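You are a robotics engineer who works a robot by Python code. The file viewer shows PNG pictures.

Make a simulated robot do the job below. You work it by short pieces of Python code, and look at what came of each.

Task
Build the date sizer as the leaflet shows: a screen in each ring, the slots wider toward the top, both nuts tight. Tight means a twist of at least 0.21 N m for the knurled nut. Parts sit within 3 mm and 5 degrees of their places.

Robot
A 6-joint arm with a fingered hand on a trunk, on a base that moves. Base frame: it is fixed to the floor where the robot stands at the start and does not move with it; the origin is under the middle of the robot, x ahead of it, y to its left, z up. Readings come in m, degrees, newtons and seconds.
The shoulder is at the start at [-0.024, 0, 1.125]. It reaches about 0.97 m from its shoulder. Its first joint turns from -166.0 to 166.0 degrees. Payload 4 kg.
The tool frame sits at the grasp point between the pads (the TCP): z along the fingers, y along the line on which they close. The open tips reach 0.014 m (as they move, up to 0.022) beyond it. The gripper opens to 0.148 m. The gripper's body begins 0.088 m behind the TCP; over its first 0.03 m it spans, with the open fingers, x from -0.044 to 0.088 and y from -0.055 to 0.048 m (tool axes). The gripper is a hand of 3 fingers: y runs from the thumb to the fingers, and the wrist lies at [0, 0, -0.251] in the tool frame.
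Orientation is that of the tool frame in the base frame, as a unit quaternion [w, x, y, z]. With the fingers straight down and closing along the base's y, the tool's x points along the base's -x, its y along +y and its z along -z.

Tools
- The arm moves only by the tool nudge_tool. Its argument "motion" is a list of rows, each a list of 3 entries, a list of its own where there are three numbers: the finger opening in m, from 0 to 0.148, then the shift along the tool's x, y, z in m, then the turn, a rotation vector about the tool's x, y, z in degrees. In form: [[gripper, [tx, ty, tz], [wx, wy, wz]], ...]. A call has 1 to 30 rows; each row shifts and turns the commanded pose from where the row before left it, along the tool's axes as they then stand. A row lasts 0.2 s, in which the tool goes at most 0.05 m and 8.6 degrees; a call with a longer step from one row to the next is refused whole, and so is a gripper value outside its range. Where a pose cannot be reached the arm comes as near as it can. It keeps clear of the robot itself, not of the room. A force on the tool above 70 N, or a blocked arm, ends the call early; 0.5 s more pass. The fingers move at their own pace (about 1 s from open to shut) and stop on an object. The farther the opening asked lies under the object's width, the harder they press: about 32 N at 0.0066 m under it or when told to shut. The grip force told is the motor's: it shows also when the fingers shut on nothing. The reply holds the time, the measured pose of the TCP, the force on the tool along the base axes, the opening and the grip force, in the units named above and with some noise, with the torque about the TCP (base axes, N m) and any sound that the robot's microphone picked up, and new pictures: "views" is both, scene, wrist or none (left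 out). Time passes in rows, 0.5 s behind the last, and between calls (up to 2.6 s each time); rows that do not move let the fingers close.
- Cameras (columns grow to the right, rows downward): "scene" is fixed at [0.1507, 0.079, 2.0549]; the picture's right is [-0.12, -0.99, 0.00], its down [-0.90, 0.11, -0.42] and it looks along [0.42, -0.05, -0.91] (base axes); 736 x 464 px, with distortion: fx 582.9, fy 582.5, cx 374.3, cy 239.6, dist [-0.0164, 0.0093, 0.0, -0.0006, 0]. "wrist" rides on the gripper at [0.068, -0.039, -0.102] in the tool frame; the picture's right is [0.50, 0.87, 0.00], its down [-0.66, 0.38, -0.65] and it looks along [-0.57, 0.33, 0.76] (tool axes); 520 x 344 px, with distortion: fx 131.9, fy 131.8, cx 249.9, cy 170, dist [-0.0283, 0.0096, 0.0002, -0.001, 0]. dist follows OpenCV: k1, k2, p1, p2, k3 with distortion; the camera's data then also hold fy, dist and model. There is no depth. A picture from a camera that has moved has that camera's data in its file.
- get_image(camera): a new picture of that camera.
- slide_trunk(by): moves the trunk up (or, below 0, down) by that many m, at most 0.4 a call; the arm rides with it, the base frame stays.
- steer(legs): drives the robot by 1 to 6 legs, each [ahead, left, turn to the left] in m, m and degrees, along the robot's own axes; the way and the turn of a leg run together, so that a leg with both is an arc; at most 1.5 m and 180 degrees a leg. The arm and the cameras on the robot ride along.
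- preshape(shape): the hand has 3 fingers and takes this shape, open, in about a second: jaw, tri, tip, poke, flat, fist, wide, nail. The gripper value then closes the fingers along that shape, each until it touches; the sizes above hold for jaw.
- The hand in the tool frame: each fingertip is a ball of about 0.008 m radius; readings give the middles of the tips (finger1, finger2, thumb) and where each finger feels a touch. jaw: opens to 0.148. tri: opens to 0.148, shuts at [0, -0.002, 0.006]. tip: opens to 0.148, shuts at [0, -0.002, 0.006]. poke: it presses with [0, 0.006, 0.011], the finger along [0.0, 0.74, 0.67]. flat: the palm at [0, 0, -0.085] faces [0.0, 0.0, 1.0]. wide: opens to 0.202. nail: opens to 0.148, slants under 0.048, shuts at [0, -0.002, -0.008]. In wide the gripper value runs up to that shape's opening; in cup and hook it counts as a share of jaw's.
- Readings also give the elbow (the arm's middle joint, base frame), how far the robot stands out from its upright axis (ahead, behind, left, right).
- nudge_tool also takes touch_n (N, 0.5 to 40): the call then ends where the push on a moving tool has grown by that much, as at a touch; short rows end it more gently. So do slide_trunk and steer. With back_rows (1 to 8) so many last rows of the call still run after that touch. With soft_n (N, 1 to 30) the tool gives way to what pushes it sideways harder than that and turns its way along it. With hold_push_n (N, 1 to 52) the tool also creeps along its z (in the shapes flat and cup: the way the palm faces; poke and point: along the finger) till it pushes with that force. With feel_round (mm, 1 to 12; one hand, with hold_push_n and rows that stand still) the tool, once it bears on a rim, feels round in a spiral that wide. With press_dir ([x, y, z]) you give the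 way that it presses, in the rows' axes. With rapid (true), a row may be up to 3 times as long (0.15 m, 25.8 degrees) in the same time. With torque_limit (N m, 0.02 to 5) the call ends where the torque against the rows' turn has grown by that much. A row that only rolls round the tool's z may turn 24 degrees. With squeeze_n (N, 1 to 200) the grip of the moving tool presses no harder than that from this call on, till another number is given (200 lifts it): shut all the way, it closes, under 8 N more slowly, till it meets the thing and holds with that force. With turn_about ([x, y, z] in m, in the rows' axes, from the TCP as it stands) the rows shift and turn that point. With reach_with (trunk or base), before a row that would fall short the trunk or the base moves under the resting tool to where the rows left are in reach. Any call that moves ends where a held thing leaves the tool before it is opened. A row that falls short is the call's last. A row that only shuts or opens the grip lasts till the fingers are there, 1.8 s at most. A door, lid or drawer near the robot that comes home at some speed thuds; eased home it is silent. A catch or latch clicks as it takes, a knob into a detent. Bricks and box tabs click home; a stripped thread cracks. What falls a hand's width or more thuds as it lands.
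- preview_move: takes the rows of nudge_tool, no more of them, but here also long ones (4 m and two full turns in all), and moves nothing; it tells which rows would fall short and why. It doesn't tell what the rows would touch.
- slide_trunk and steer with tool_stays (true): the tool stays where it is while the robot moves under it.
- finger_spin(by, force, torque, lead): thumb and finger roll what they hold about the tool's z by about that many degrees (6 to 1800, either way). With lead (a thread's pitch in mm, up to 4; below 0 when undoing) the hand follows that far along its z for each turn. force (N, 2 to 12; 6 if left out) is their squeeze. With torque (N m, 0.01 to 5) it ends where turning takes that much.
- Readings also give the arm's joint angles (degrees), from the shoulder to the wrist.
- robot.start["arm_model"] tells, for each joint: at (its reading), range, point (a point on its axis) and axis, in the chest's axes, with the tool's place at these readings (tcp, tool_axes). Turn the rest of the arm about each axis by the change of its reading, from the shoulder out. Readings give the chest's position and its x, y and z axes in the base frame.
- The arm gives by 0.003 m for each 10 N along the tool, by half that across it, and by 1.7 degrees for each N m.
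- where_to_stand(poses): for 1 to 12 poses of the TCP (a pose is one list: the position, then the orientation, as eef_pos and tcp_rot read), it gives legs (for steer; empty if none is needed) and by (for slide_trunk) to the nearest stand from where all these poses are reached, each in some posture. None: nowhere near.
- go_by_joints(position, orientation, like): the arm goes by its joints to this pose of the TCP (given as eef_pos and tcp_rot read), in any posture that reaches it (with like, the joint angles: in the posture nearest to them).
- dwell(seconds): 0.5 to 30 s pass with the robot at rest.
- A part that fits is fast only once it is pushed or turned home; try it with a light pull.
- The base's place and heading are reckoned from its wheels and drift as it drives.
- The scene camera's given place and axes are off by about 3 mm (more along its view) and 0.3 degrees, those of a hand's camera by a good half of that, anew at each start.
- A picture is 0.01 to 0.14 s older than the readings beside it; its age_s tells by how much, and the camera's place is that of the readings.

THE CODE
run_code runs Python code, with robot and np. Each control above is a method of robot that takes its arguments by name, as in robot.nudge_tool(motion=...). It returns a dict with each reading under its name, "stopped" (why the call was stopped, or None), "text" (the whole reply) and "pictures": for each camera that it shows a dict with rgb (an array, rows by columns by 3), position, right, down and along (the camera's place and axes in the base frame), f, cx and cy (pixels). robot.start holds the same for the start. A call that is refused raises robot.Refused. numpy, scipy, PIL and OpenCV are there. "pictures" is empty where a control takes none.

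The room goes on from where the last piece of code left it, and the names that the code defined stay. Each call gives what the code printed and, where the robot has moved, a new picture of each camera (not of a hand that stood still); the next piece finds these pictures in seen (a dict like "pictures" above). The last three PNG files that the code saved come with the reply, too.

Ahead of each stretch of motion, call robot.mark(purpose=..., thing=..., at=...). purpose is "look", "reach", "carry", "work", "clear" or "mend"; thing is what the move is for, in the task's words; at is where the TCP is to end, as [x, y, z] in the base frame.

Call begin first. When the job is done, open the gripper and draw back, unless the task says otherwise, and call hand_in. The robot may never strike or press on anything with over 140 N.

Request:
begin()

```text
The code runs in /workdir/runs/start0.
time: 0.0
eef_pos: [0.2592, -0.2284, 1.0989]
tcp_rot: [0.0, 0.0, 1.0, 0.0]
contact_force: [-0.1, -0.5, 0.2]
moment: [-0.02, -0.02, 0.04]
finger_gap: 0.148
grasp_force: 0.1
shape: jaw
fingertips: [[0.0716, 0.0423, 0.0056], [-0.0708, 0.0409, 0.0061], [0.0001, -0.0816, 0.0062]]
joint angles: [42.4, -3.9, 0.0, 119.8, 6.0, 58.7, -135.3]
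elbow: [0.033, -0.0072, 1.4972]
trunk travel left (down, up): [-0.275, 0.042]
robot x, y, heading: [-0.0018, -0.001, -0.0]
stands out: [0.341, 0.278, 0.335, 0.32]
chest position: [-0.0542, -0.0003, 1.1288]
chest axes: [[0.9912, 0.0, -0.1322], [0.0, 1.0, 0.0], [0.1322, 0.0, 0.9912]]
at 0 s; pictures: scene, wrist
```

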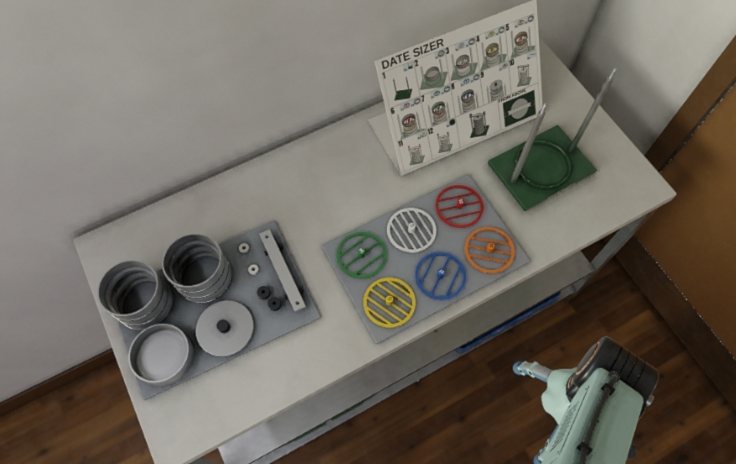

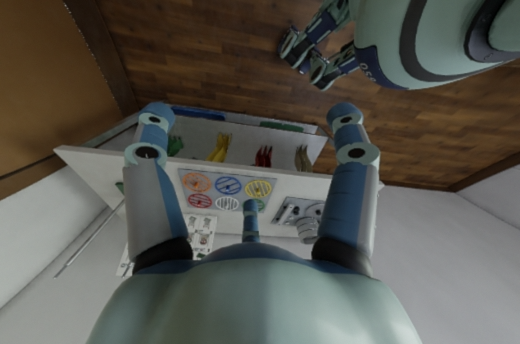

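```python
import numpy as np, cv2
from PIL import Image
print(robot.start.keys())
for k,v in robot.start.items():
    if k not in ('pictures',): print(k, v)
p=robot.start['pictures']
for c in p:
    print(c,{k:v for k,v in p[c].items() if k!='rgb'})
im=p['scene']['rgb']
def crop(im,x0,y0,x1,y1,s,name):
    c=Image.fromarray(im[y0:y1,x0:x1]).resize(((x1-x0)*s,(y1-y0)*s),Image.LANCZOS); c.save(name)
crop(im,365,0,560,185,6,'leaf.png')
crop(im,85,210,335,410,5,'tray.png')
crop(im,315,50,630,350,4,'scr.png')
```

```text
dict_keys(['stopped', 'text', 'time', 'eef_pos', 'tcp_rot', 'contact_force', 'moment', 'finger_gap', 'grasp_force', 'shape', 'fingertips', 'joint angles', 'elbow', 'trunk travel left (down, up)', 'robot x, y, heading', 'stands out', 'chest position', 'chest axes', 'pictures', 'arm_model'])
stopped None
text time: 0.0
eef_pos: [0.2592, -0.2284, 1.0989]
tcp_rot: [0.0, 0.0, 1.0, 0.0]
contact_force: [-0.1, -0.5, 0.2]
moment: [-0.02, -0.02, 0.04]
finger_gap: 0.148
grasp_force: 0.1
shape: jaw
fingertips: [[0.0716, 0.0423, 0.0056], [-0.0708, 0.0409, 0.0061], [0.0001, -0.0816, 0.0062]]
joint angles: [42.4, -3.9, 0.0, 119.8, 6.0, 58.7, -135.3]
elbow: [0.033, -0.0072, 1.4972]
trunk travel left (down, up): [-0.275, 0.042]
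robot x, y, heading: [-0.0018, -0.001, -0.0]
stands out: [0.341, 0.278, 0.335, 0.32]
chest position: [-0.0542, -0.0003, 1.1288]
chest axes: [[0.9912, 0.0, -0.1322], [0.0, 1.0, 0.0], [0.1322, 0.0, 0.9912]]
time 0.0
eef_pos [0.2592, -0.2284, 1.0989]
tcp_rot [0.0, 0.0, 1.0, 0.0]
contact_force [-0.1, -0.5, 0.2]
moment [-0.02, -0.02, 0.04]
finger_gap 0.148
grasp_force 0.1
shape jaw
fingertips [[0.0716, 0.0423, 0.0056], [-0.0708, 0.0409, 0.0061], [0.0001, -0.0816, 0.0062]]
joint angles [42.4, -3.9, 0.0, 119.8, 6.0, 58.7, -135.3]
elbow [0.033, -0.0072, 1.4972]
trunk travel left (down, up) [-0.275, 0.042]
robot x, y, heading [-0.0018, -0.001, -0.0]
stands out [0.341, 0.278, 0.335, 0.32]
chest position [-0.0542, -0.0003, 1.1288]
chest axes [[0.9912, 0.0, -0.1322], [0.0, 1.0, 0.0], [0.1322, 0.0, 0.9912]]
arm_model {'at': [42.39, -3.94, 0.0, 119.77, 5.99, 58.68, -135.27], 'range': [[-164.0, 164.0], [-84.0, 118.0], [0.0, 0.0], [2.0, 147.0], [-164.0, 164.0], [-115.0, 115.0], [-172.0, 172.0]], 'point': [[0.03, 0.0, -0.1675], [0.03, 0.0, 0.0], [0.0243, 0.0052, 0.1121], [0.039, -0.0082, 0.3761], [0.1247, -0.0865, 0.3622], [0.281, -0.2291, 0.2598], [0.2902, -0.2291, 0.1904]], 'axis': [[0.0, 0.0, -1.0], [0.6742, 0.7385, 0.0], [0.0, 0.0, 0.0], [0.6742, 0.7385, 0.0], [0.6647, -0.6069, -0.4357], [0.7041, 0.7038, 0.094], [0.1323, 0.0, -0.9912]], 'slides': [False, False, False, False, False, False, False], 'tcp': [0.3141, -0.2291, 0.0113], 'tool_axes': [[-0.9912, -0.0001, -0.1323], [-0.0001, 1.0, 0.0], [0.1323, 0.0, -0.9912]]}
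scene {'position': array([0.1507, 0.079 , 2.0549]), 'right': array([-0.1249, -0.9922,  0.    ]), 'down': array([-0.9006,  0.1134, -0.4197]), 'along': array([ 0.4164, -0.0524, -0.9077]), 'f': 582.9, 'cx': 374.3, 'cy': 239.6, 'fy': 582.5, 'dist': array([-0.0164,  0.0093,  0.    , -0.0006,  0.    ]), 'model': 'radial', 'age_s': 0.085}
wrist {'position': array([ 0.1907, -0.2693,  1.2012]), 'right': array([-5.010e-01,  8.655e-01,  6.000e-04]), 'down': array([0.6554, 0.379 , 0.6534]), 'along': array([ 0.5653,  0.3278, -0.757 ]), 'f': 131.9, 'cx': 249.9, 'cy': 170.0, 'fy': 131.8, 'dist': array([-0.0283,  0.0096,  0.0002, -0.001 ,  0.    ]), 'model': 'radial', 'age_s': 0.042}
at 0 s; pictures: leaf.png, tray.png, scr.png
```

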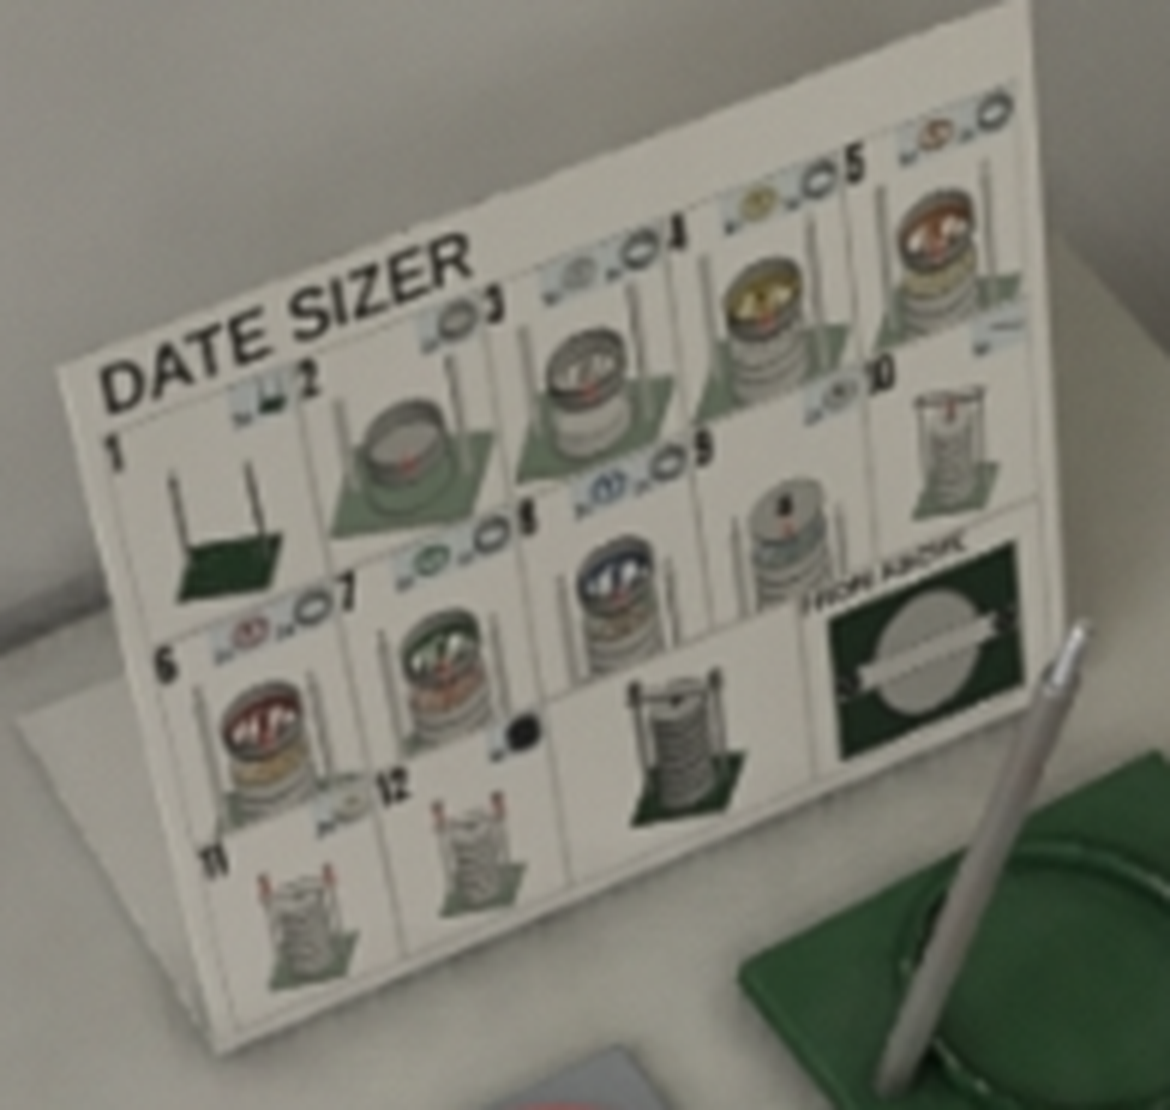

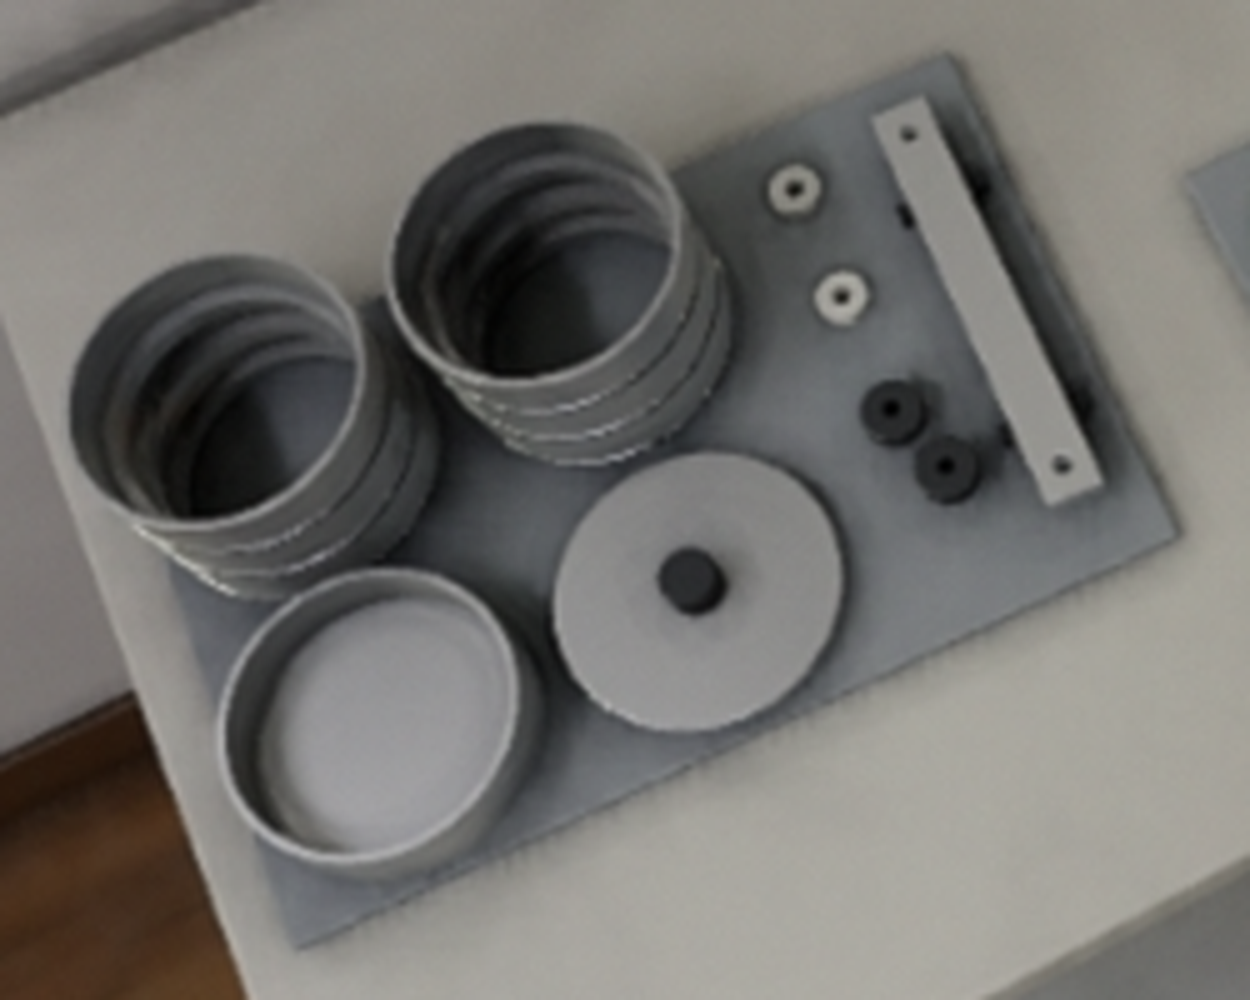

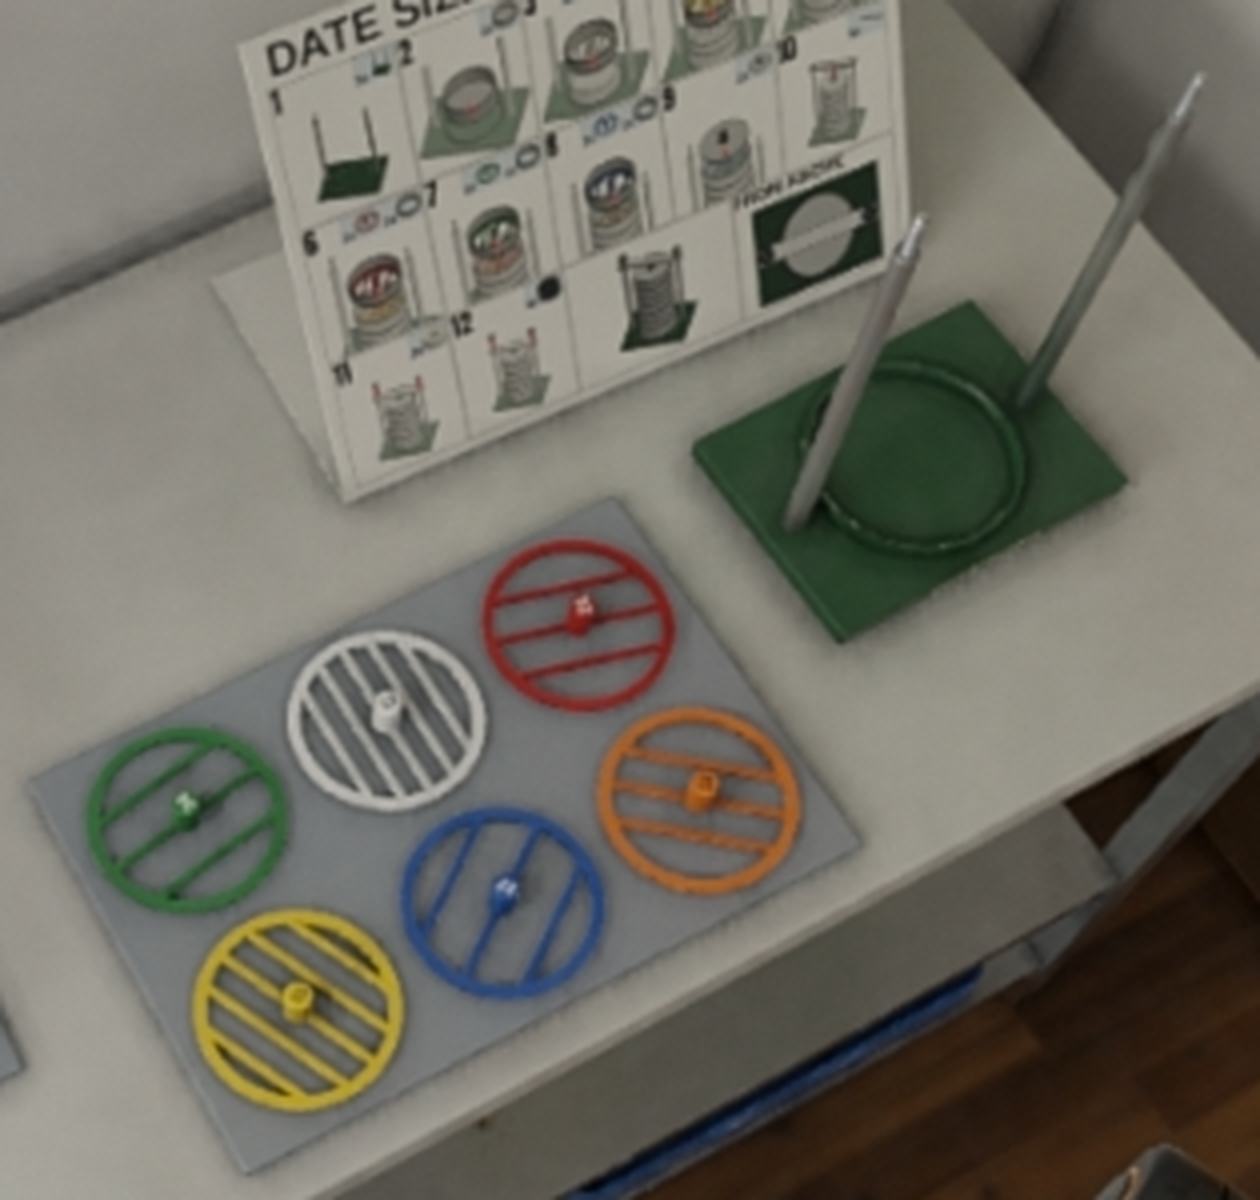

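```python
import time
t=time.time()
r=robot.get_image(camera='scene')
print(r.keys(), r['text'], time.time()-t)
def avg(cam,n=12):
    L=[]
    for i in range(n):
        r=robot.get_image(camera=cam); L.append(r['pictures'][cam]['rgb'].astype(np.float32))
    d=dict(r['pictures'][cam]); d['f32']=np.mean(L,0); d['rgb']=np.clip(d['f32']+.5,0,255).astype(np.uint8); d['std']=np.std(L,0).mean()
    return d
S0=avg('scene',24); print(S0['std'], time.time()-t)
print({k:v for k,v in S0.items() if k not in('rgb','f32')})
def crop(im,x0,y0,x1,y1,s,name,gain=1.0,sharp=0):
    a=im[y0:y1,x0:x1].astype(np.float32)
    a=cv2.resize(a,None,fx=s,fy=s,interpolation=cv2.INTER_CUBIC)
    if sharp: a=a+sharp*(a-cv2.GaussianBlur(a,(0,0),s*0.9))
    a=np.clip(a*gain,0,255).astype(np.uint8); Image.fromarray(a).save(name); return a
crop(S0['f32'],370,0,550,180,7,'leaf.png',1.4,1.5)
```

```text
dict_keys(['stopped', 'text', 'taken', 'pictures']) taken 1.0529406070709229
0.74870425 11.559602975845337
{'position': array([0.1507, 0.079 , 2.0549]), 'right': array([-0.1249, -0.9922,  0.    ]), 'down': array([-0.9006,  0.1134, -0.4197]), 'along': array([ 0.4164, -0.0524, -0.9077]), 'f': 582.9, 'cx': 374.3, 'cy': 239.6, 'fy': 582.5, 'dist': array([-0.0164,  0.0093,  0.    , -0.0006,  0.    ]), 'model': 'radial', 'age_s': 0.085, 'std': np.float32(0.74870425)}
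at 0 s; pictures: leaf.png
```

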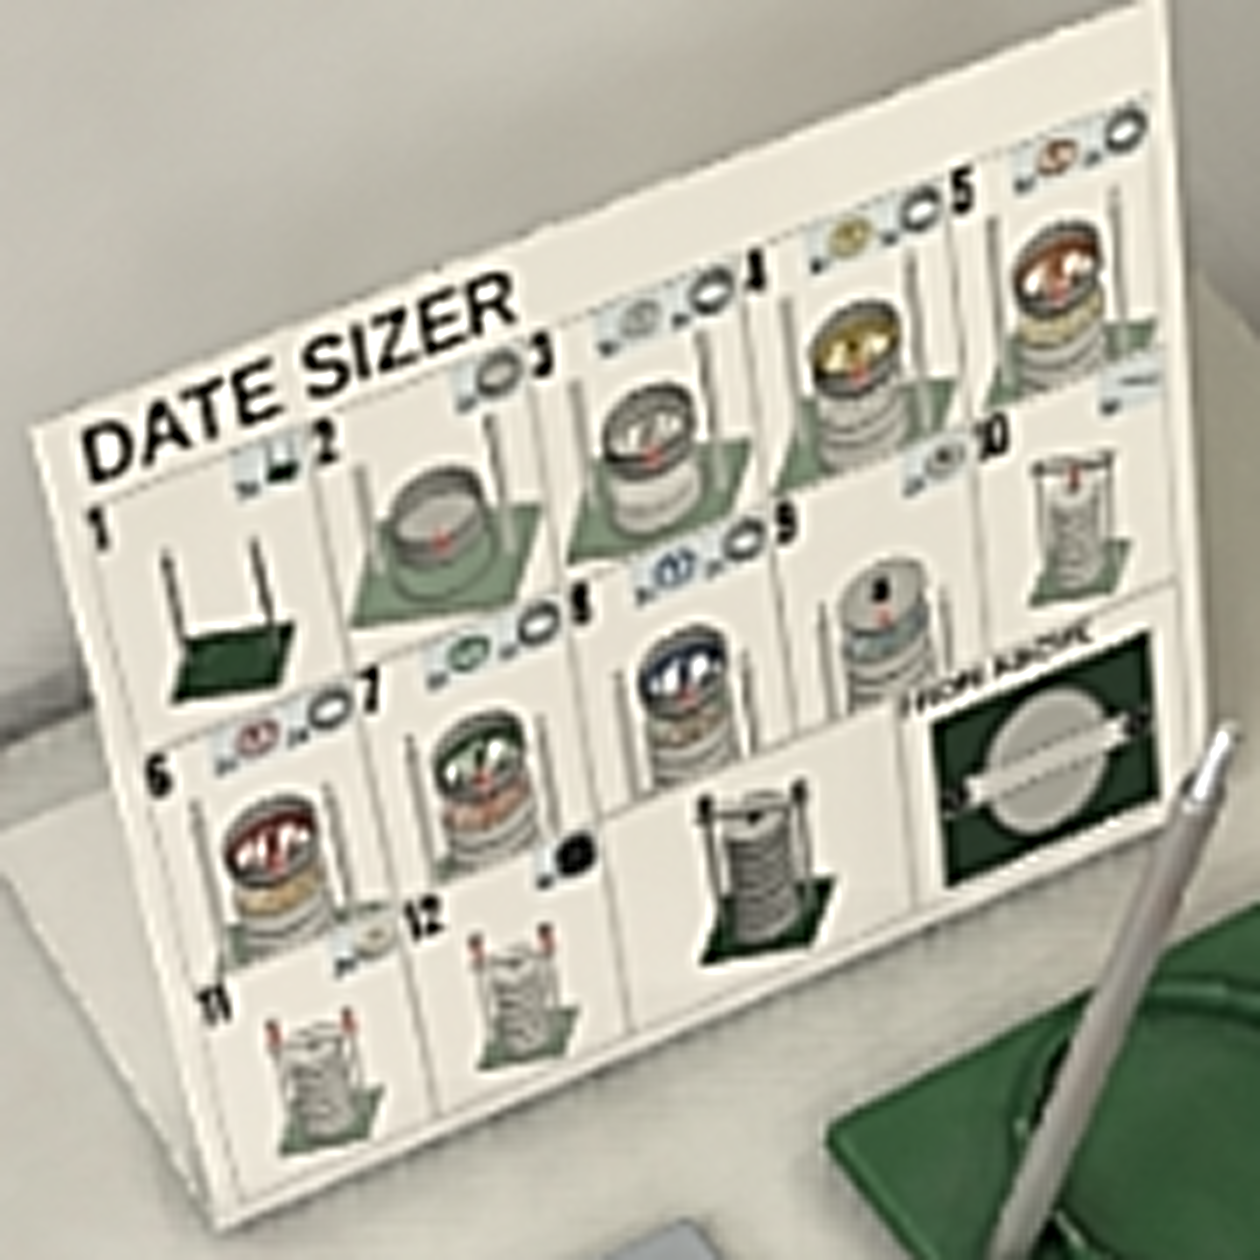

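```python
from scipy.spatial.transform import Rotation as Rot
from scipy.optimize import least_squares
def Kof(c): return np.array([[c['f'],0,c['cx']],[0,c['fy'],c['cy']],[0,0,1.]])
def Rc(c):
    M=np.array([c['right'],c['down'],c['along']],float); u,s,vt=np.linalg.svd(M); return u@vt
def ray(c,uv):
    uv=np.array(uv,float).reshape(-1,1,2)
    n=cv2.undistortPointsIter(uv,Kof(c),np.array(c['dist'],float),None,None,(cv2.TERM_CRITERIA_COUNT|cv2.TERM_CRITERIA_EPS,100,1e-9)).reshape(-1,2)
    d=np.c_[n,np.ones(len(n))]@Rc(c); return d/np.linalg.norm(d,axis=1,keepdims=True)
def onz(c,uv,z):
    d=ray(c,uv); p=np.array(c['position']); t=(z-p[2])/d[:,2]; o=p+d*t[:,None]; return o[0] if np.ndim(uv)==1 else o
def proj(c,P):
    P=np.array(P,float); one=P.ndim==1; P=P.reshape(-1,3)
    q=(P-np.array(c['position']))@Rc(c).T
    x=q[:,0]/q[:,2]; y=q[:,1]/q[:,2]; k1,k2,p1,p2,k3=c['dist']; r2=x*x+y*y
    f=1+k1*r2+k2*r2**2+k3*r2**3
    xd=x*f+2*p1*x*y+p2*(r2+2*x*x); yd=y*f+p1*(r2+2*y*y)+2*p2*x*y
    o=np.c_[xd*c['f']+c['cx'],yd*c['fy']+c['cy']]; return o[0] if one else o
def tri(obs):
    A=np.zeros((3,3));b=np.zeros(3)
    for c,uv in obs:
        d=ray(c,uv)[0]; M=np.eye(3)-np.outer(d,d); A+=M; b+=M@np.array(c['position'])
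    P=np.linalg.solve(A,b); return P,[np.round(proj(c,P)-np.array(uv),2) for c,uv in obs]
W0=avg('wrist',16)
def cropg(im,x0,y0,x1,y1,s,name,gain=1.0,sharp=0,step=10,pts=None):
    a=crop(im,x0,y0,x1,y1,s,name,gain,sharp).copy()
    for x in range((x0//step+1)*step,x1,step):
        X=int((x-x0+.5)*s); cv2.line(a,(X,0),(X,8),(255,0,0),1); cv2.putText(a,str(x),(X-12,20),0,0.35,(255,0,0),1)
    for y in range((y0//step+1)*step,y1,step):
        Y=int((y-y0+.5)*s); cv2.line(a,(0,Y),(8,Y),(255,0,0),1); cv2.putText(a,str(y),(10,Y+4),0,0.35,(255,0,0),1)
    if pts is not None:
        for u,v in pts:
            cv2.circle(a,(int(round((u-x0+.5)*s-.5)),int(round((v-y0+.5)*s-.5))),1,(255,0,255),-1)
    Image.fromarray(a).save(name)
cropg(W0['f32'],160,150,340,260,7,'w0.png',1.3,1)
cropg(S0['f32'],320,160,540,350,6,'scr.png',1.3,1)
cropg(S0['f32'],470,55,630,220,7,'base.png',1.5,1)
```

```text
at 0 s; pictures: w0.png, scr.png, base.png
```

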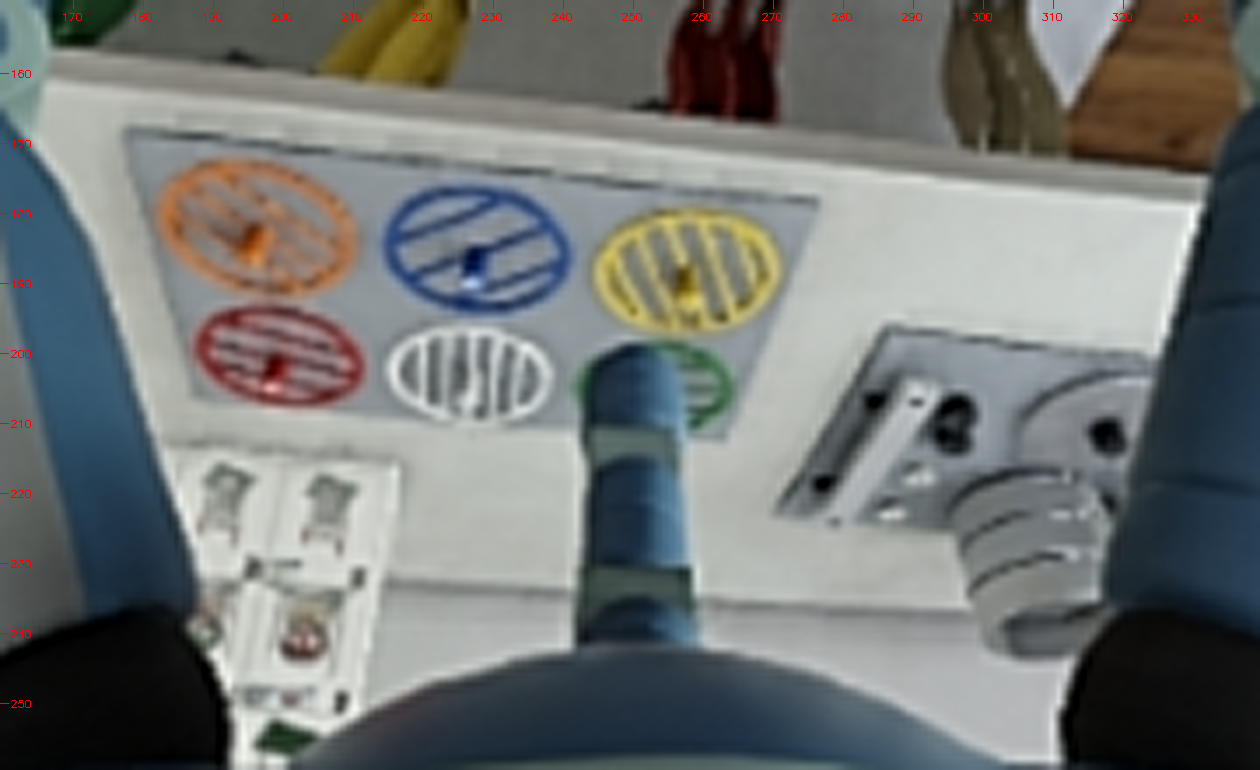

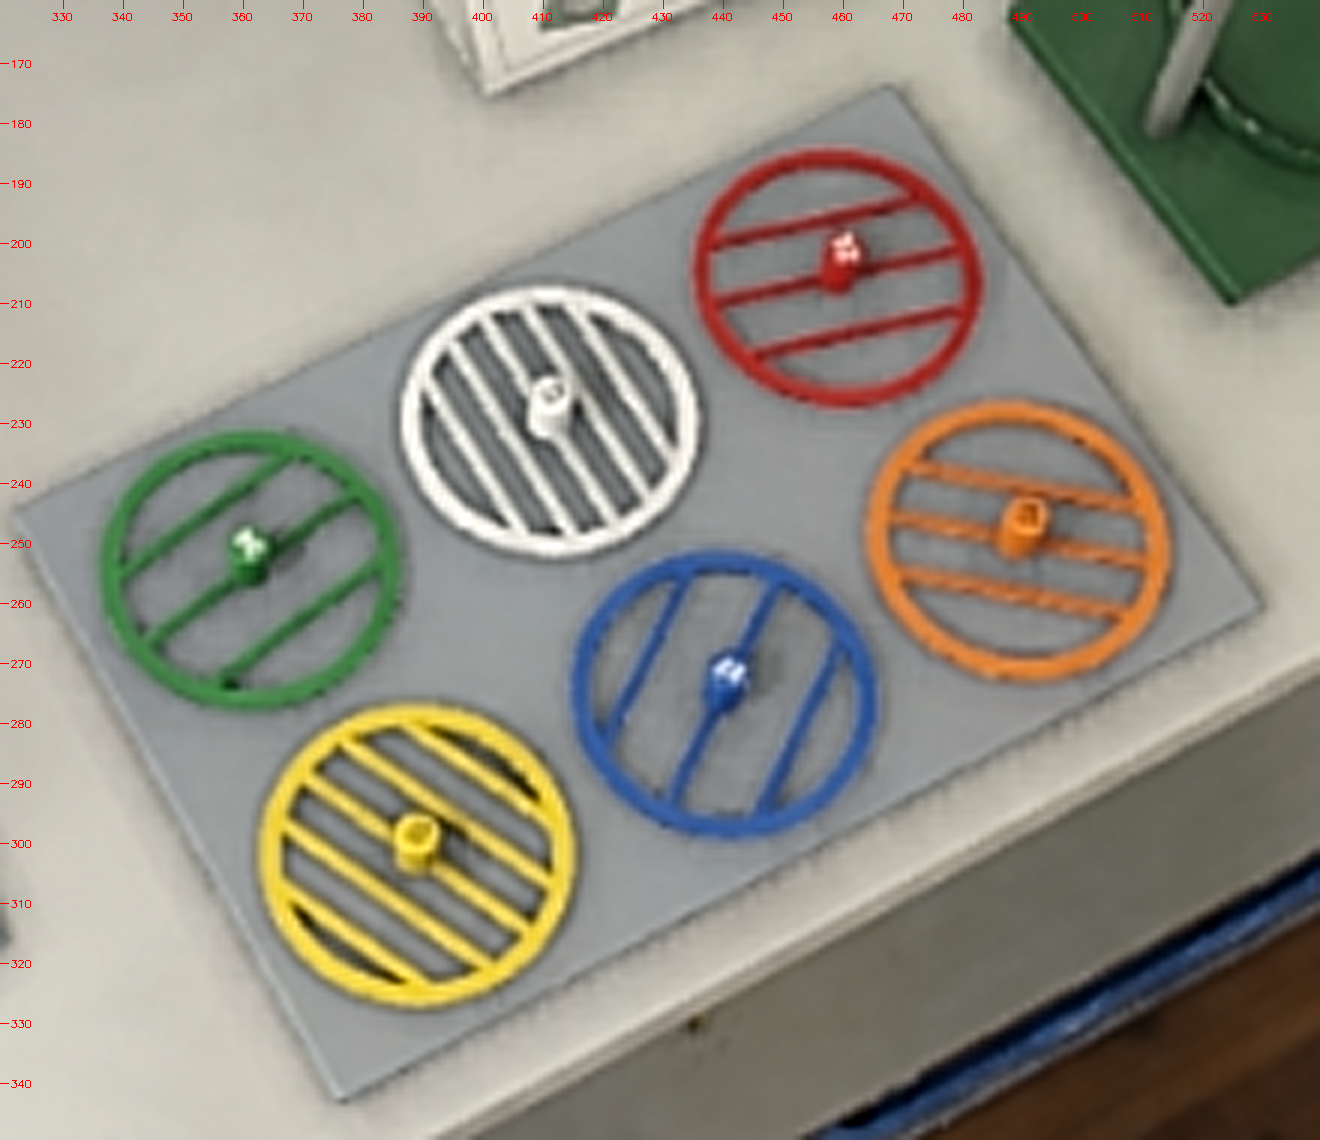

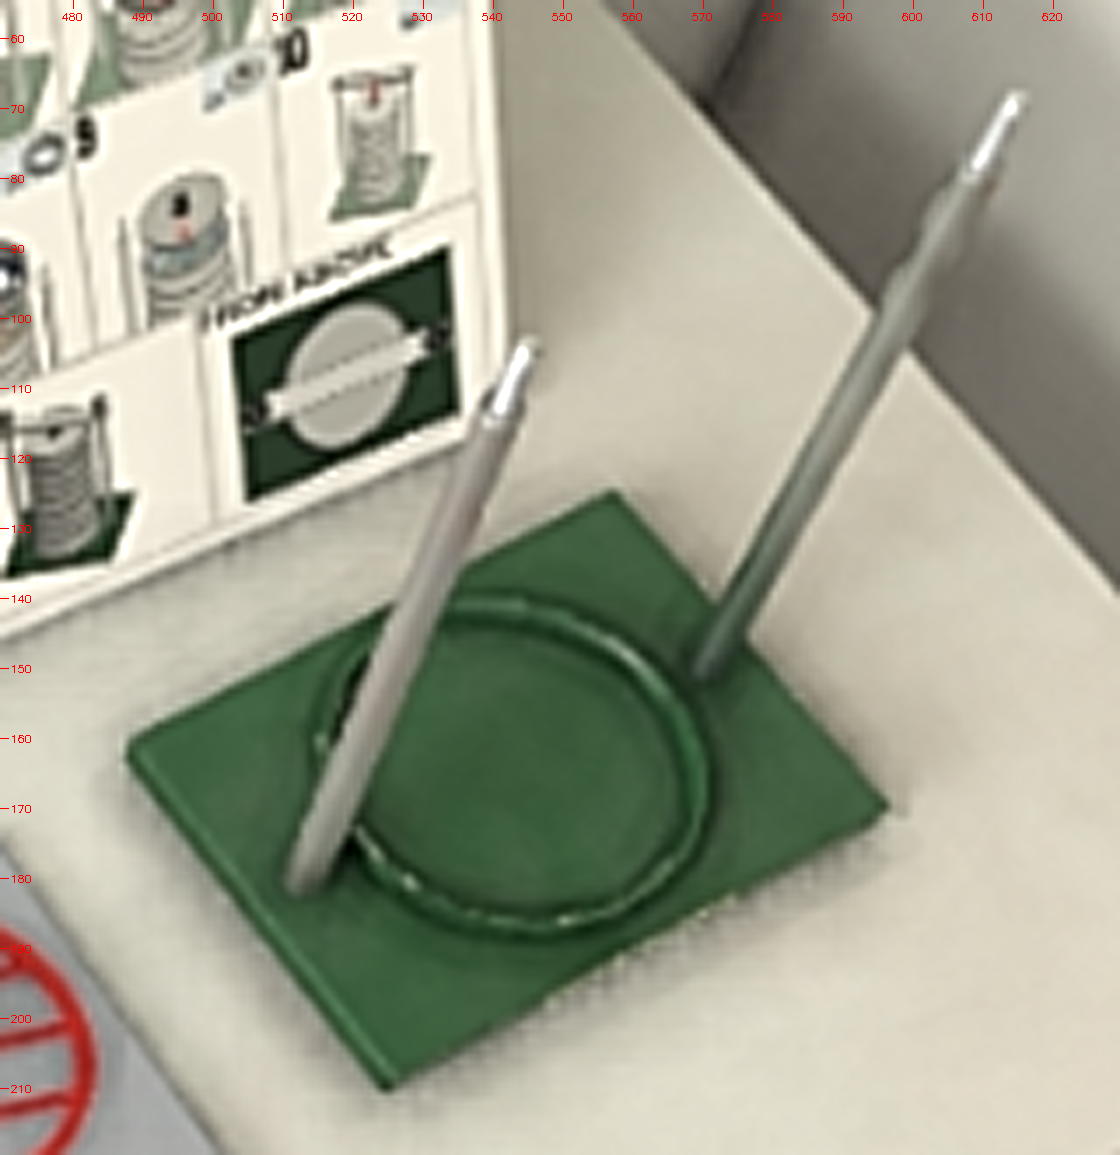

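```python
def cu(x0,y0,s): return lambda X,Y:(x0+(X+.5)/s-.5,y0+(Y+.5)/s-.5)
a=cu(320,160,6); w=cu(160,150,7)
pairs={'mat_nr':(a(1265,603),w(125,130)),'mat_nl':(a(343,1100),w(820,200)),'mat_fl':(a(12,512),w(724,440)),'mat_fr':(a(890,86),w(195,400)),
'orange':(a(1018,541),w(258,228)),'blue':(a(725,694),w(478,250)),'yellow':(a(418,856),w(687,271)),'white':(a(550,421),w(470,374)),'red':(a(838,277),w(280,356)),
'tray_nr':((85+1180/5-.4,210+537/5-.4),w(888,326)),'tray_fr':((85+948/5-.4,210+53/5-.4),w(775,515)),'leaf':(a(488,95),w(403,460))}
for k,(s_,w_) in pairs.items():
    P,e=tri([(S0,s_),(W0,w_)]); print(k,P.round(4),e)
```

```text
mat_nr [ 0.63   -0.351   0.7964] [array([ 0.3 , -0.13]), array([ 0.21, -0.  ])]
mat_nl [0.4796 0.0324 0.7912] [array([-0.1 ,  0.26]), array([-0.12,  0.07])]
mat_fl [0.7319 0.1314 0.7938] [array([ 0.25, -0.37]), array([ 0.17, -0.08])]
mat_fr [ 0.8783 -0.2516  0.8001] [array([ 1.03, -0.57]), array([ 0.6 , -0.09])]
orange [ 0.6679 -0.2612  0.799 ] [array([ 0.8, -0.5]), array([ 0.53, -0.08])]
blue [ 0.6185 -0.1345  0.7985] [array([ 0.27, -0.28]), array([ 0.19, -0.06])]
yellow [ 0.5684 -0.0081  0.7986] [array([ 0.19, -0.31]), array([ 0.16, -0.08])]
white [ 0.742  -0.0856  0.8003] [array([ 0.46, -0.44]), array([ 0.29, -0.09])]
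red [ 0.7919 -0.2121  0.7996] [array([ 0.6 , -0.39]), array([ 0.36, -0.07])]
tray_nr [0.5539 0.1501 0.7927] [array([-0.1 ,  0.25]), array([-0.11,  0.06])]
tray_fr [0.8111 0.2395 0.7949] [array([ 0.22, -0.34]), array([ 0.14, -0.07])]
leaf [ 0.8987 -0.0822  0.7907] [array([-0.19,  0.16]), array([-0.1 ,  0.03])]
at 0 s; pictures: none, as the robot has not moved
```

```python
cropg(S0['f32'],90,215,330,405,6,'tray.png',1.5,1)
for n,uv in dict(tl=(74,239),tr=(675,195),nl=(155,464)).items(): print(n,onz(S0,uv,0.79))
b=cu(470,55,7)
for n,uv in dict(c1=b(128,748),c2=b(613,490),c3=b(890,803),c4=b(390,1080),r1=b(303,885),r2=b(703,673),ring=b(513,762)).items(): print(n,onz(S0,uv,0.80).round(4))
for n,ft,top,sh in [('L',b(303,885),b(528,345),b(500,412)),('R',b(703,673),b(1017,97),b(978,172))]:
    P=onz(S0,ft,0.80)
    for uv in (sh,top):
        r=least_squares(lambda z:proj(S0,[P[0],P[1],z[0]])-np.array(uv),[1.0]); print(n,r.x,r.fun)
def ortho(c,ctr,ang,wx,wy,z,res=0.0005,gain=1.3):
    u=np.array([np.sin(ang),-np.cos(ang)]); v=np.array([np.cos(ang),np.sin(ang)])
    X,Y=np.meshgrid(np.arange(-wx/2,wx/2,res),np.arange(wy/2,-wy/2,-res))
    P=np.stack([ctr[0]+X*u[0]+Y*v[0],ctr[1]+X*u[1]+Y*v[1],np.full_like(X,z)],-1)
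    uv=proj(c,P.reshape(-1,3)).reshape(*X.shape,2).astype(np.float32)
    src=c['f32'] if 'f32' in c else c['rgb'].astype(np.float32)
    return np.clip(cv2.remap(src,uv[...,0],uv[...,1],cv2.INTER_CUBIC)*gain,0,255).astype(np.uint8)
Image.fromarray(ortho(S0,(0.75,0),np.radians(21.4),1.5,0.8,0.795,0.001)).save('ortho.png')
```

```text
tl [0.82251722 0.72042116 0.79      ]
tr [ 0.75888499 -0.75240603  0.79      ]
nl [0.2870913  0.51152755 0.79      ]
c1 [ 0.9069 -0.306   0.8   ]
c2 [ 0.9959 -0.5098  0.8   ]
c3 [ 0.8502 -0.574   0.8   ]
c4 [ 0.7623 -0.3685  0.8   ]
r1 [ 0.8429 -0.3561  0.8   ]
r2 [ 0.9126 -0.5217  0.8   ]
ring [ 0.8839 -0.4431  0.8   ]
L [1.0732389] [0.26254117 0.11044163]
L [1.10463197] [0.28453134 0.11966332]
R [1.07457001] [-0.26885594 -0.14616265]
R [1.10762692] [-0.07364869 -0.04003273]
at 0 s; pictures: tray.png, ortho.png
```

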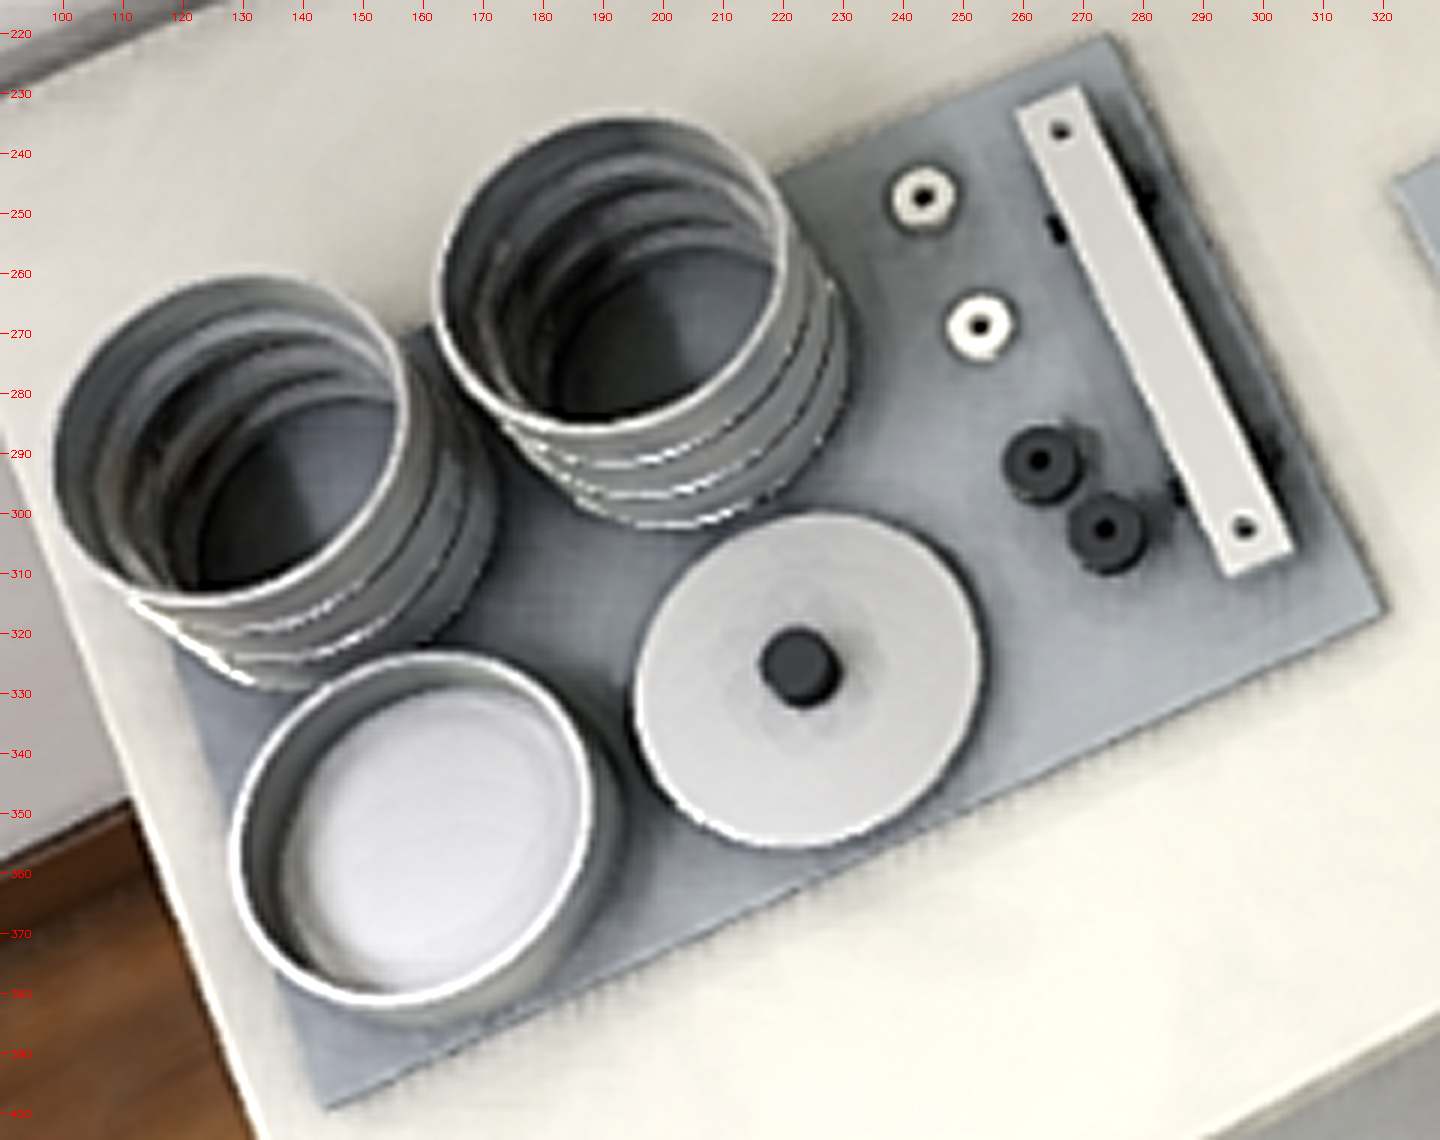

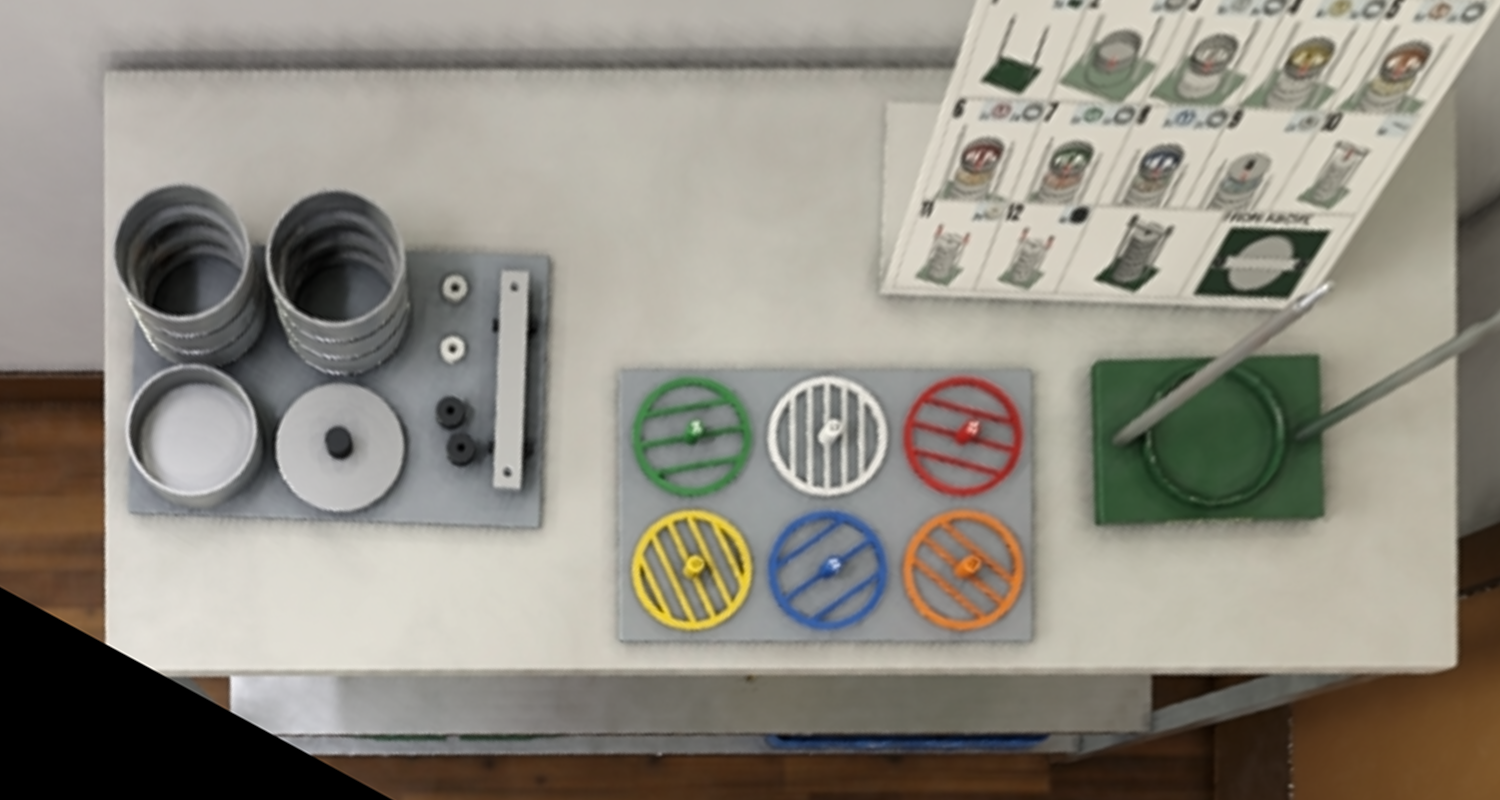

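```python
cropg(W0['f32'],0,0,520,344,3,'w0.png',1.5,0.5,step=20)
TA=np.radians(21.4); TU=np.array([np.sin(TA),-np.cos(TA),0]); TV=np.array([np.cos(TA),np.sin(TA),0]); TO=np.array([0.75,0,0])
def T(u,v,z): return TO+u*TU+v*TV+np.array([0,0,z])
def toT(P): P=np.array(P)-TO; return np.array([P@TU,P@TV,P[2]])
def Rdown(yaw):  # yaw=0: start orientation; tool y along base +y rotated by yaw about +z
    return Rot.from_euler('z',yaw,degrees=True)*Rot.from_quat([0,1,0,0])
def q_of(R): x,y,z,w=R.as_quat(); return [w,x,y,z]
def R_of(q): return Rot.from_quat([q[1],q[2],q[3],q[0]])
def pose(P,yaw): return [float(x) for x in list(P)+q_of(Rdown(yaw))]
sets={'ring1':[T(-.55,.09,.82),T(-.55,.09,.96)],'tray':[T(-.55,.09,.82),T(-.55,.09,.96),T(-.55,-.045,.82),T(-.24,.0,.82)],
'tray+scr':[T(-.55,.09,.82),T(-.55,.09,.96),T(.08,-.04,.82)],
'base':[T(.462,-.04,.83),T(.462,-.04,1.16),T(.552,-.04,1.13)],
'all':[T(-.55,.09,.82),T(.462,-.04,.83),T(.462,-.04,1.16)]}
for k,v in sets.items():
    r=robot.where_to_stand(poses=[pose(p,21) for p in v]); print(k,r)
# leaflet rectified
l=cu(370,0,7)
src=np.float32([l(28,425),l(1163,-8),l(1210,818),l(220,1230)])
H=cv2.getPerspectiveTransform(np.float32([[0,0],[1500,0],[1500,1060],[0,1060]]),src)
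im=cv2.warpPerspective(S0['f32'],H,(1500,1060),flags=cv2.INTER_LANCZOS4|cv2.WARP_INVERSE_MAP)
im=im+1.2*(im-cv2.GaussianBlur(im,(0,0),7))
Image.fromarray(np.clip(im*1.35,0,255).astype(np.uint8)).save('leafr.png')
```

```text
ring1 {'stopped': None, 'text': 'legs: [[0.15, 0.75, 0.0]]\nby: 0.0', 'legs': [[0.15, 0.75, 0.0]], 'by': 0.0, 'pictures': {}}
tray {'stopped': None, 'text': 'legs: [[0.075, 0.225, 0.0]]\nby: 0.0', 'legs': [[0.075, 0.225, 0.0]], 'by': 0.0, 'pictures': {}}
tray+scr {'stopped': None, 'text': 'legs: None\nby: None', 'legs': None, 'by': None, 'pictures': {}}
base {'stopped': None, 'text': 'legs: [[0.375, -0.525, 0.0]]\nby: 0.0', 'legs': [[0.375, -0.525, 0.0]], 'by': 0.0, 'pictures': {}}
all {'stopped': None, 'text': 'legs: None\nby: None', 'legs': None, 'by': None, 'pictures': {}}
at 0 s; pictures: scene, wrist, w0.png, leafr.png
```

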